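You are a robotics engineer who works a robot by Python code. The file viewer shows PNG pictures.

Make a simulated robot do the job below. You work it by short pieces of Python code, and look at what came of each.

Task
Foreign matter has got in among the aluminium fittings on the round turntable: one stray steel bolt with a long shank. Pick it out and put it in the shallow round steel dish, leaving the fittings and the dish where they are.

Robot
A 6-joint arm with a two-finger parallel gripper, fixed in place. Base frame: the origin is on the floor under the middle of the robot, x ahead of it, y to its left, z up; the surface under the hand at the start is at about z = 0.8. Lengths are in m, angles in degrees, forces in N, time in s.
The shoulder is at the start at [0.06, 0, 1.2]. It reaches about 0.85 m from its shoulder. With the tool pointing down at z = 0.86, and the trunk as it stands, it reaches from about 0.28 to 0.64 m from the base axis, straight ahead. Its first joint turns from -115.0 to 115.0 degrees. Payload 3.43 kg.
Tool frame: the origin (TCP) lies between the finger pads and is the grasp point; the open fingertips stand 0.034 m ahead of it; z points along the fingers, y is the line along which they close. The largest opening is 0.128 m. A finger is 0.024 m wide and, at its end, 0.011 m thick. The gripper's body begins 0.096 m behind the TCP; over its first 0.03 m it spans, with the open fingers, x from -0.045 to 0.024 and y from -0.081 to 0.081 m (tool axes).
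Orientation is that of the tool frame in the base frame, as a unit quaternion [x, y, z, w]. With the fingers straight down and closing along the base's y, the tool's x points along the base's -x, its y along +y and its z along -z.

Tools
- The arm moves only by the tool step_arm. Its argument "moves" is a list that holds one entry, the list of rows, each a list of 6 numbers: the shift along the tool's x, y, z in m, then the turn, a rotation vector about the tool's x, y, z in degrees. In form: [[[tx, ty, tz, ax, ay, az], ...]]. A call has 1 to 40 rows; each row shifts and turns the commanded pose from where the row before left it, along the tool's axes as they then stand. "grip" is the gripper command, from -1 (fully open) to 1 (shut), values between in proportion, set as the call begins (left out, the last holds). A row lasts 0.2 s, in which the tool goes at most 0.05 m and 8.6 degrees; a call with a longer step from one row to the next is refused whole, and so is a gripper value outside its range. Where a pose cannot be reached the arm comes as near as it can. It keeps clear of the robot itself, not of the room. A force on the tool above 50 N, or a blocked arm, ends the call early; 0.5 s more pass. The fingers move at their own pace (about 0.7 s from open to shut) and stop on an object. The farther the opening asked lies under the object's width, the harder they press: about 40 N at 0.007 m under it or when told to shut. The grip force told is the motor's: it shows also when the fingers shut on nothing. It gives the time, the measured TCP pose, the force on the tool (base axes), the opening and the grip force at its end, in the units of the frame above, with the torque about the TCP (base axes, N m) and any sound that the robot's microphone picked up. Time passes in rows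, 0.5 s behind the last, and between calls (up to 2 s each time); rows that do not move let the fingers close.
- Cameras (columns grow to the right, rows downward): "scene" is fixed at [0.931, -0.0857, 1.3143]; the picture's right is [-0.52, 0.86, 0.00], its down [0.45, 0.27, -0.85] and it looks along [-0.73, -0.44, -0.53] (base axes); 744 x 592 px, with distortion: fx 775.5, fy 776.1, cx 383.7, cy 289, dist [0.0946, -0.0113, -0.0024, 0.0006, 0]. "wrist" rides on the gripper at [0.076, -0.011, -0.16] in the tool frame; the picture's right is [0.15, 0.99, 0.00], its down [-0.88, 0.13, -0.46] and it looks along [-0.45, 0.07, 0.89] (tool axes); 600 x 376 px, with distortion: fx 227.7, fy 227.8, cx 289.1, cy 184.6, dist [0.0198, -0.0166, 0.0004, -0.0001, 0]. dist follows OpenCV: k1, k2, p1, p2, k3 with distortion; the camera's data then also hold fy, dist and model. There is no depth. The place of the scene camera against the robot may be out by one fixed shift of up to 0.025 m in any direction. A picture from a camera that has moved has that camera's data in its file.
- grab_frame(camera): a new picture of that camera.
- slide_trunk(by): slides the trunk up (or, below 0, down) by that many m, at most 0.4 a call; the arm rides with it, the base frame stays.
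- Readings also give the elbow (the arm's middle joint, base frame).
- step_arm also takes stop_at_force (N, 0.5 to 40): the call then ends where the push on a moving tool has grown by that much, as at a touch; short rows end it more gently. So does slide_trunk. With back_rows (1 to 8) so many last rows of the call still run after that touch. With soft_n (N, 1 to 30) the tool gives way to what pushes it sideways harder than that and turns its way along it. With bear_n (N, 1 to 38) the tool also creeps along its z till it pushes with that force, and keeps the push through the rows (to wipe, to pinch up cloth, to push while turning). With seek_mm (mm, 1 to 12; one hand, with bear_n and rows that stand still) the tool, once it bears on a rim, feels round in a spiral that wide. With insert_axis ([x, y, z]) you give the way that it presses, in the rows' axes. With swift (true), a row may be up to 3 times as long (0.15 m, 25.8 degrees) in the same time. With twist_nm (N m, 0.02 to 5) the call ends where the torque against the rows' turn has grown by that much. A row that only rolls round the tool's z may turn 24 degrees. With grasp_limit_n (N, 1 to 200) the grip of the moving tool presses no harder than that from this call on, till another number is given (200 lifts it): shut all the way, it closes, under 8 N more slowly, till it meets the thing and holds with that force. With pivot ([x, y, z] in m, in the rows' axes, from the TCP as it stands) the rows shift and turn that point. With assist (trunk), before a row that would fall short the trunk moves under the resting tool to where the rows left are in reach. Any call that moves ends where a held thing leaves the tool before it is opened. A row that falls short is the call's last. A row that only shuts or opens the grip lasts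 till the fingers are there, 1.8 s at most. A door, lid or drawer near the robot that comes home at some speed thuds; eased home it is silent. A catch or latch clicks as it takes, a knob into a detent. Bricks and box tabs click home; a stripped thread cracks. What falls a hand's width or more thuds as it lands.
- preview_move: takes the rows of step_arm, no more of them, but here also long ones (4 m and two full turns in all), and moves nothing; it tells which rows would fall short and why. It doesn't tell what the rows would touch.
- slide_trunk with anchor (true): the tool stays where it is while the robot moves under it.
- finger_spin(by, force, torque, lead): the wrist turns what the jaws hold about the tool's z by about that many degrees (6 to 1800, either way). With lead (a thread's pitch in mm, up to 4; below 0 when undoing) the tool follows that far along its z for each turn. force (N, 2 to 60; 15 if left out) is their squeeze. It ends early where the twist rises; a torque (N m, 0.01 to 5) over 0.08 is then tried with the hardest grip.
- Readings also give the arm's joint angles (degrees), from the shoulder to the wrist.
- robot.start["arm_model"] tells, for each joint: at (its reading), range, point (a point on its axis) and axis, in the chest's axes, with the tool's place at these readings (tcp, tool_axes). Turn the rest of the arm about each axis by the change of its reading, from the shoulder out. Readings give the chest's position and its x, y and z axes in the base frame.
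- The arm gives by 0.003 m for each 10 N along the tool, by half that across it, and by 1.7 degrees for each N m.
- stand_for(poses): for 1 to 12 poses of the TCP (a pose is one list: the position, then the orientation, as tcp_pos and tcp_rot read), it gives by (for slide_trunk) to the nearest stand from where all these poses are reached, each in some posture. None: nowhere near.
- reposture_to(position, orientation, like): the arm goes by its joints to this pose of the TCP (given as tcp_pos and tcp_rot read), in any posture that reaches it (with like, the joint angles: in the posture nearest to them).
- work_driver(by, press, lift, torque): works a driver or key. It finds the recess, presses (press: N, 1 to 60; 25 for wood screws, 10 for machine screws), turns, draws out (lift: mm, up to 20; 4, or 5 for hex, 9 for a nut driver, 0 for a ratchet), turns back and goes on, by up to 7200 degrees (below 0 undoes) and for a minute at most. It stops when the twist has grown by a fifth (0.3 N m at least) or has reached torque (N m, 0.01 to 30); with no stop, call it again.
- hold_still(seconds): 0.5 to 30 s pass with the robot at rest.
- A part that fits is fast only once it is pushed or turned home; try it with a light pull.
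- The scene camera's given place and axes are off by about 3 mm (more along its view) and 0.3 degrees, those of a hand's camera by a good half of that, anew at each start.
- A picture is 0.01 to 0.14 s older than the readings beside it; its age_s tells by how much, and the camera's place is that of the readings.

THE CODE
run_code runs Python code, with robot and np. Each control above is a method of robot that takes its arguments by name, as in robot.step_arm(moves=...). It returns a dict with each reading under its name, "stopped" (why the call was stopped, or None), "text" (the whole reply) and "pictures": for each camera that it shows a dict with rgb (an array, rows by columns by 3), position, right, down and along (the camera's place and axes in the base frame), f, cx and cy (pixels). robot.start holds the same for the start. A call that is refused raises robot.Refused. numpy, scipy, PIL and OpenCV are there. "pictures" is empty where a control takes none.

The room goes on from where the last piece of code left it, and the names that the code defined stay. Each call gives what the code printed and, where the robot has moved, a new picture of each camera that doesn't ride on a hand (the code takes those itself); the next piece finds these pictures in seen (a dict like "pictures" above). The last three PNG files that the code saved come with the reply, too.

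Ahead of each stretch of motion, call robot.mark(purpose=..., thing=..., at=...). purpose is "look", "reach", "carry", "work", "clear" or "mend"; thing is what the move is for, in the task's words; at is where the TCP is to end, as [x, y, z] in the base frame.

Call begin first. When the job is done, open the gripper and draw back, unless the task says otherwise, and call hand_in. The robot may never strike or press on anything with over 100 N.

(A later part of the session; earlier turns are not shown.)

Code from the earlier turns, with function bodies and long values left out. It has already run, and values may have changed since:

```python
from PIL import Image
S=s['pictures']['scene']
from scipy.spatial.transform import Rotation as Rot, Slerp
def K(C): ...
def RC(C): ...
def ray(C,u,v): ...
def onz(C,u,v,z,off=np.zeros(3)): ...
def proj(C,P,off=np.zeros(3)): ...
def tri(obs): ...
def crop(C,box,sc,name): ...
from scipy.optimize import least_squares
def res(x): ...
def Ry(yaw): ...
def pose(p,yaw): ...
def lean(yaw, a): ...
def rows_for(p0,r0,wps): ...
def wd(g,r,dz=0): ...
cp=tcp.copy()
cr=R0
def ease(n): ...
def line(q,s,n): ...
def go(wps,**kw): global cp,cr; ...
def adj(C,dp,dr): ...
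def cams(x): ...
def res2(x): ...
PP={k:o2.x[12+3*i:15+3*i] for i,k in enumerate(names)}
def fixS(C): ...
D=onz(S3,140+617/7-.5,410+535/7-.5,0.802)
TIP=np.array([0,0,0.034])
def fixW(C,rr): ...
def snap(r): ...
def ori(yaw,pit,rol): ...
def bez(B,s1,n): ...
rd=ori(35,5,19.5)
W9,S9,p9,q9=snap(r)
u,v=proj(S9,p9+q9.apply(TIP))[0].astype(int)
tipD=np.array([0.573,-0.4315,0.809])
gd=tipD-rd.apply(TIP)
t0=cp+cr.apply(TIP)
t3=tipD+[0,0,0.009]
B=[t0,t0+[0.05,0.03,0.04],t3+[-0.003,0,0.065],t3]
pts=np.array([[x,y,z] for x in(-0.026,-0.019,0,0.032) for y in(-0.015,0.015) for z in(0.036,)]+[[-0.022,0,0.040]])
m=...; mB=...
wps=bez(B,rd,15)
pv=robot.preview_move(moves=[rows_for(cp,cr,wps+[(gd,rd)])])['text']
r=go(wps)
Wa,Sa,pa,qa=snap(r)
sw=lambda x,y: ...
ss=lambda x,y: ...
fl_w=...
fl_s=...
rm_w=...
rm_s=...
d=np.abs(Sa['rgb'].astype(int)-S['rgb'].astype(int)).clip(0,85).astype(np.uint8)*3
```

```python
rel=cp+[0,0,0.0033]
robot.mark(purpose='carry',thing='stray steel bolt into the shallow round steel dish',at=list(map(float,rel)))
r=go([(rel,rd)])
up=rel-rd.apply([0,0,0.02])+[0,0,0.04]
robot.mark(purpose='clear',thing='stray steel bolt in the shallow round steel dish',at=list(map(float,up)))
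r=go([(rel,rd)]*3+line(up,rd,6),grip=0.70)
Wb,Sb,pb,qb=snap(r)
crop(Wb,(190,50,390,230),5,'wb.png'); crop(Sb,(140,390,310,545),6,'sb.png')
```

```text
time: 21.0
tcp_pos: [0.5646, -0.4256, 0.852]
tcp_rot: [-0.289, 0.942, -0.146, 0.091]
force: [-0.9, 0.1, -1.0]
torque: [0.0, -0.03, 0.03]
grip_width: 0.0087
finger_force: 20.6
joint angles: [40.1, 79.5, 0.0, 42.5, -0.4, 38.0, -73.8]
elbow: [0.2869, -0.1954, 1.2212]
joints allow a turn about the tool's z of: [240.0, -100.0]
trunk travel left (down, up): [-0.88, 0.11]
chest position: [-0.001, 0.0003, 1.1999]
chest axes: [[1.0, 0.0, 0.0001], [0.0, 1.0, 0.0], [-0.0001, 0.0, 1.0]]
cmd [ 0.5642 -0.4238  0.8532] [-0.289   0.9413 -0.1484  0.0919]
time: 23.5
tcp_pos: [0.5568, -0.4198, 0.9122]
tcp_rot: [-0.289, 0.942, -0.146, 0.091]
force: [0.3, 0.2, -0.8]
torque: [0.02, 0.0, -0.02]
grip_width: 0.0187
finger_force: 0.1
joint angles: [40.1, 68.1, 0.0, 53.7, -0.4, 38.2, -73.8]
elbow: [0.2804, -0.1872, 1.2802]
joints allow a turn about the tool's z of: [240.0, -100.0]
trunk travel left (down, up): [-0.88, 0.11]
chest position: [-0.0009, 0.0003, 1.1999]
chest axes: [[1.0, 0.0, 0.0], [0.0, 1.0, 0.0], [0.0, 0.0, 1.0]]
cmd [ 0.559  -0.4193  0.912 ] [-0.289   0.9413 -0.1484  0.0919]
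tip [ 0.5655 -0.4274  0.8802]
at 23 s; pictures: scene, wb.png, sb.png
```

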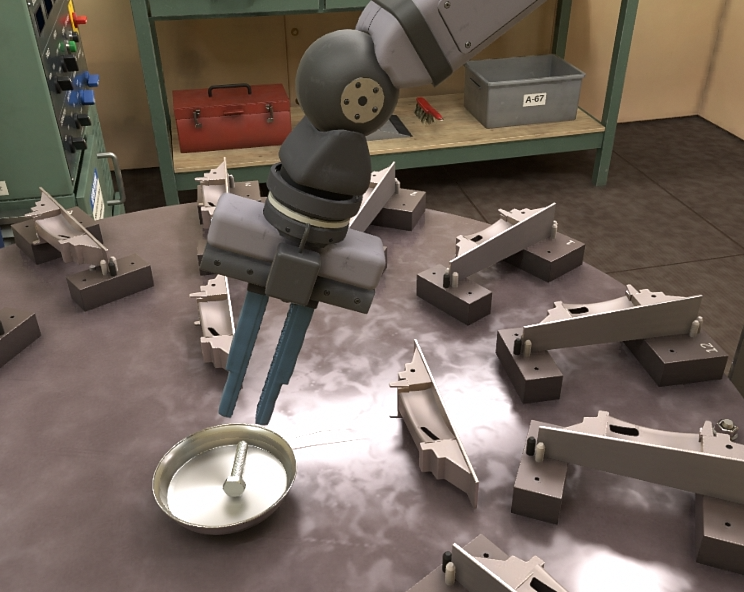

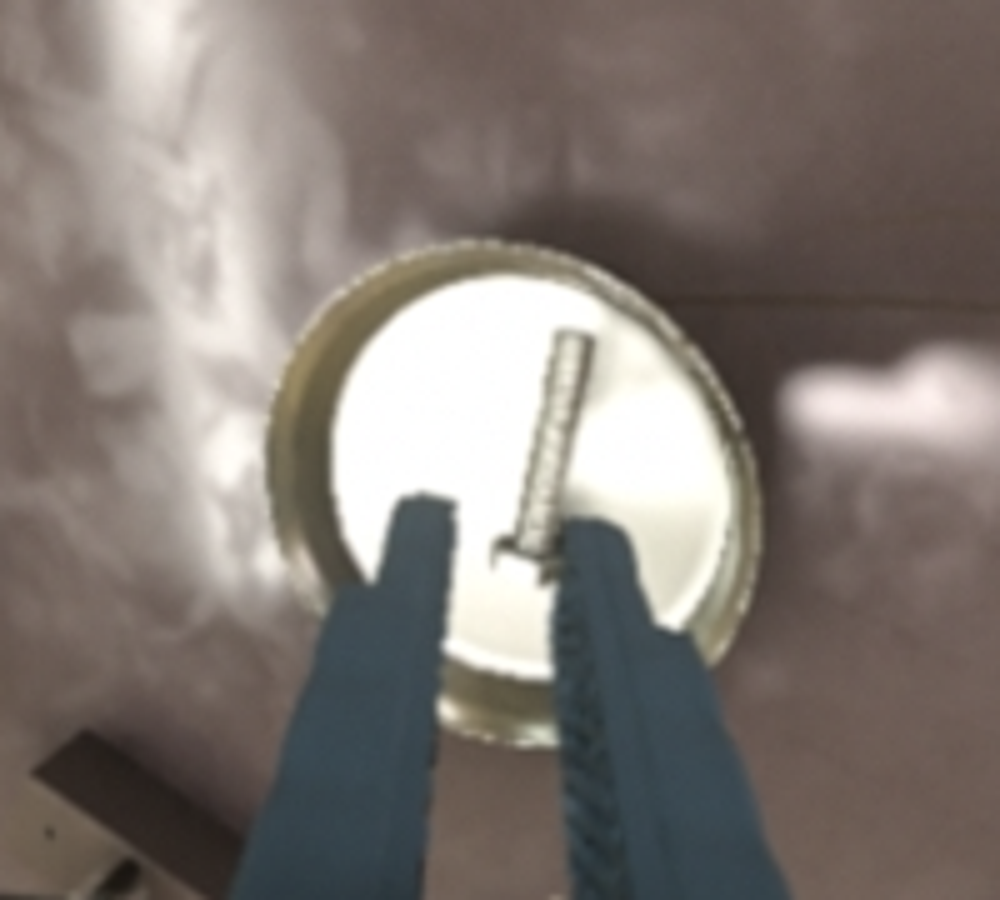

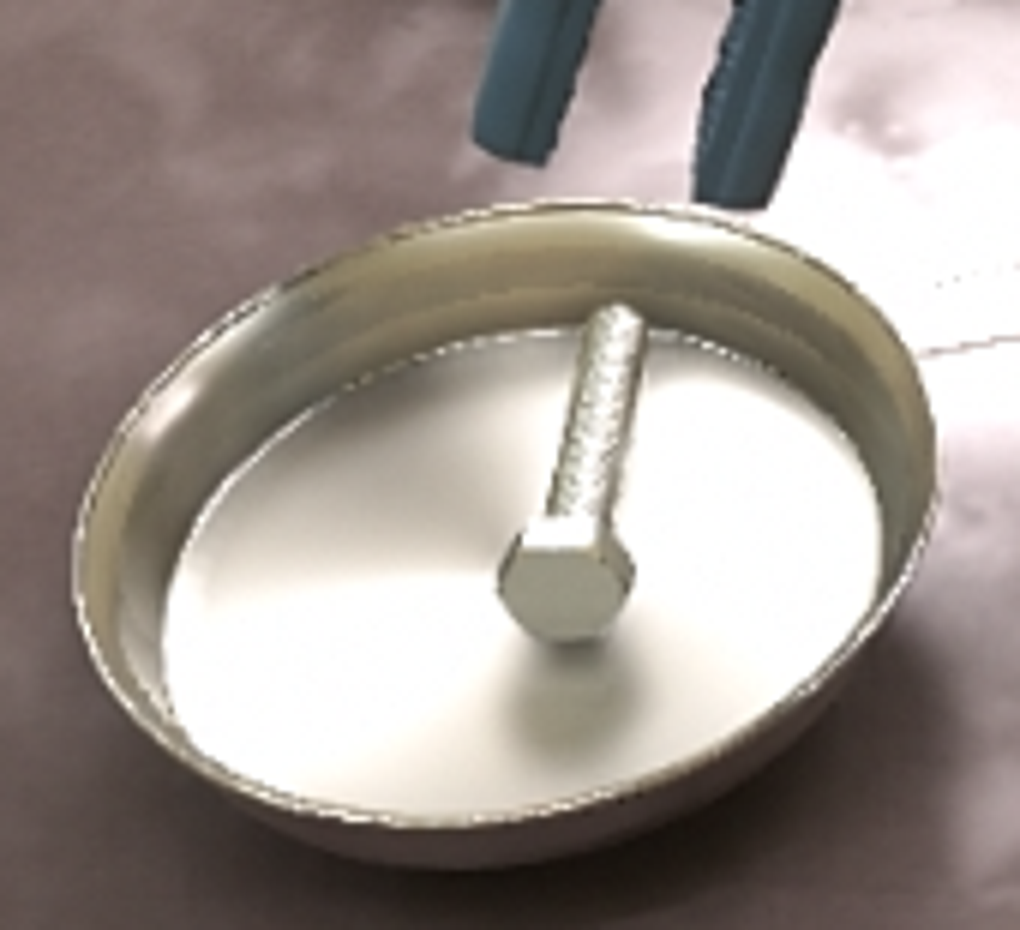

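```python
end=np.array([0.51,-0.36,1.04])
robot.mark(purpose='clear',thing='shallow round steel dish',at=list(map(float,end)))
r=go(line(end,rd,8),grip=-1)
Wc,Sc,pc,qc=snap(r)
d=np.abs(Sc['rgb'].astype(int)-S['rgb'].astype(int)).clip(0,85).astype(np.uint8)*3
Image.fromarray(d).resize((1116,888)).save('diff.png'); crop(Wc,(0,0,600,376),2,'wc.png')
```

```text
time: 25.5
tcp_pos: [0.5098, -0.3596, 1.0428]
tcp_rot: [-0.288, 0.942, -0.147, 0.093]
force: [-0.7, -0.7, -1.3]
torque: [0.0, 0.01, -0.02]
grip_width: 0.1279
finger_force: 0.2
joint angles: [38.3, 39.1, 0.0, 83.0, -1.4, 37.9, -71.2]
elbow: [0.2279, -0.1315, 1.4083]
joints allow a turn about the tool's z of: [240.0, -100.0]
trunk travel left (down, up): [-0.88, 0.11]
chest position: [-0.0009, 0.0003, 1.1999]
chest axes: [[1.0, 0.0, 0.0], [0.0, 1.0, 0.0], [0.0, 0.0, 1.0]]
cmd [ 0.51 -0.36  1.04] [-0.289   0.9413 -0.1484  0.0919]
tip [ 0.5186 -0.3672  1.0109]
at 26 s; pictures: scene, diff.png, wc.png
```

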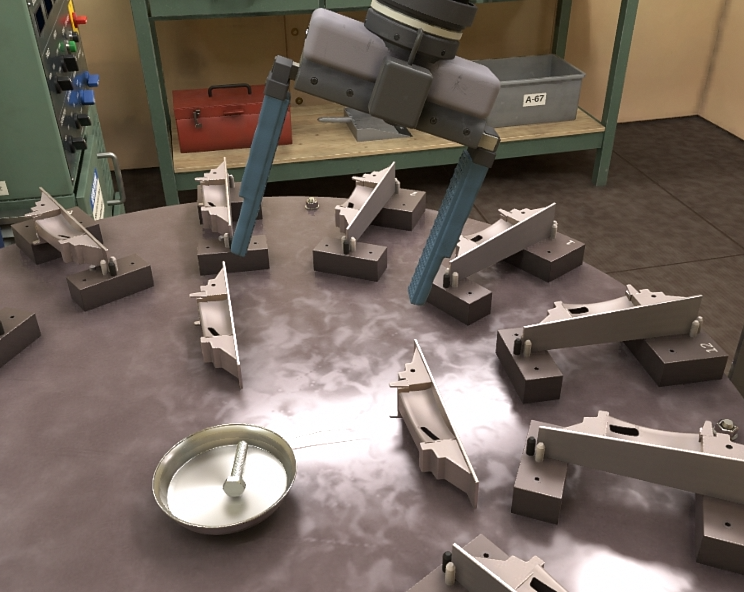

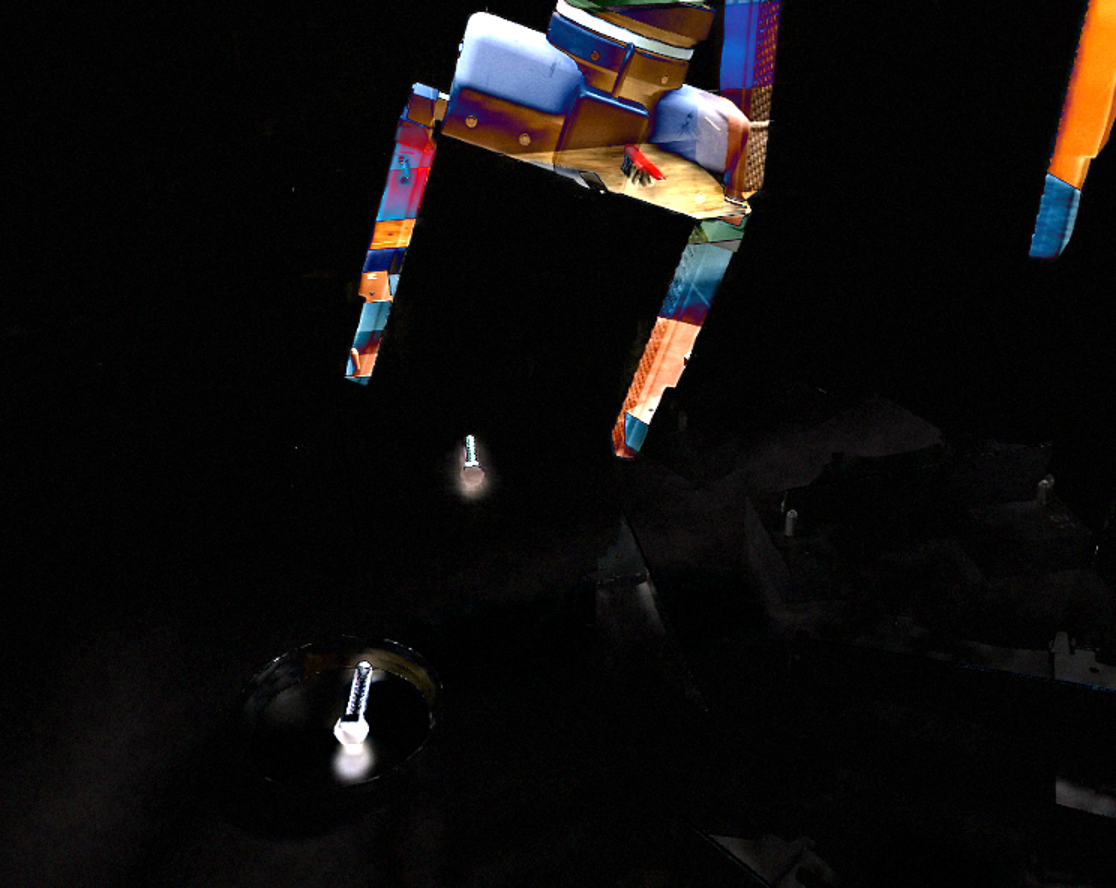

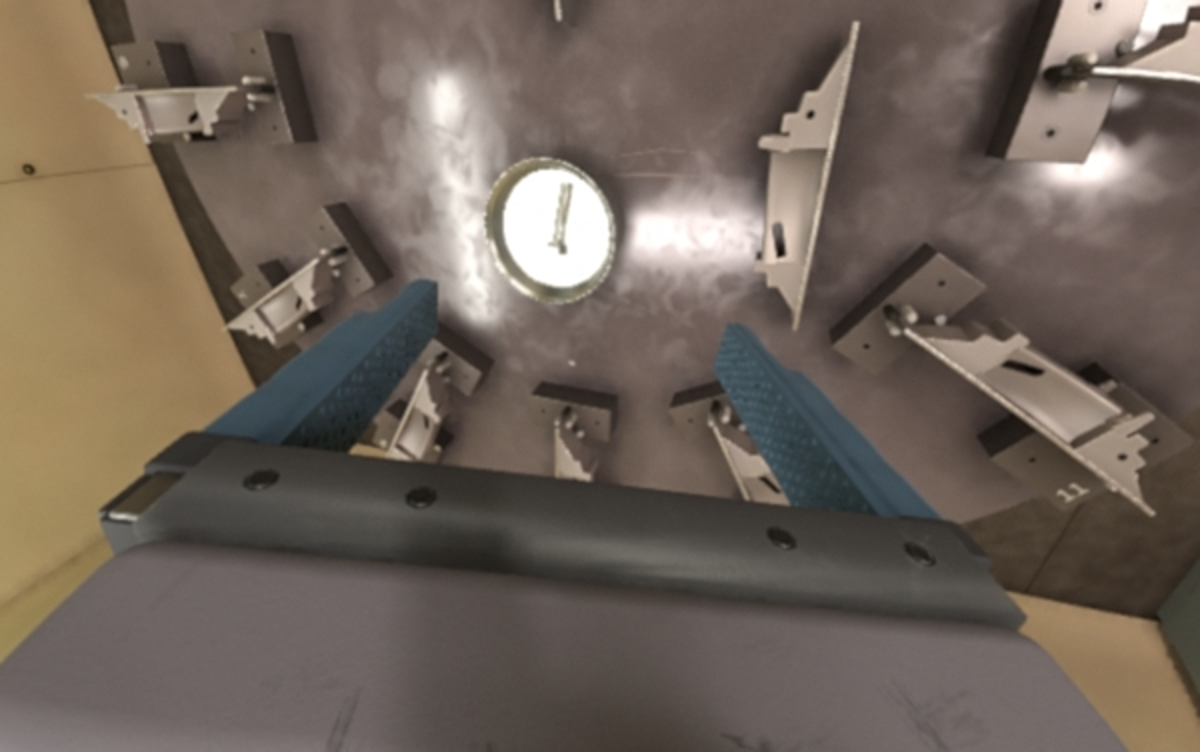

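Request:
hand_in()

```text
Handed in.
```

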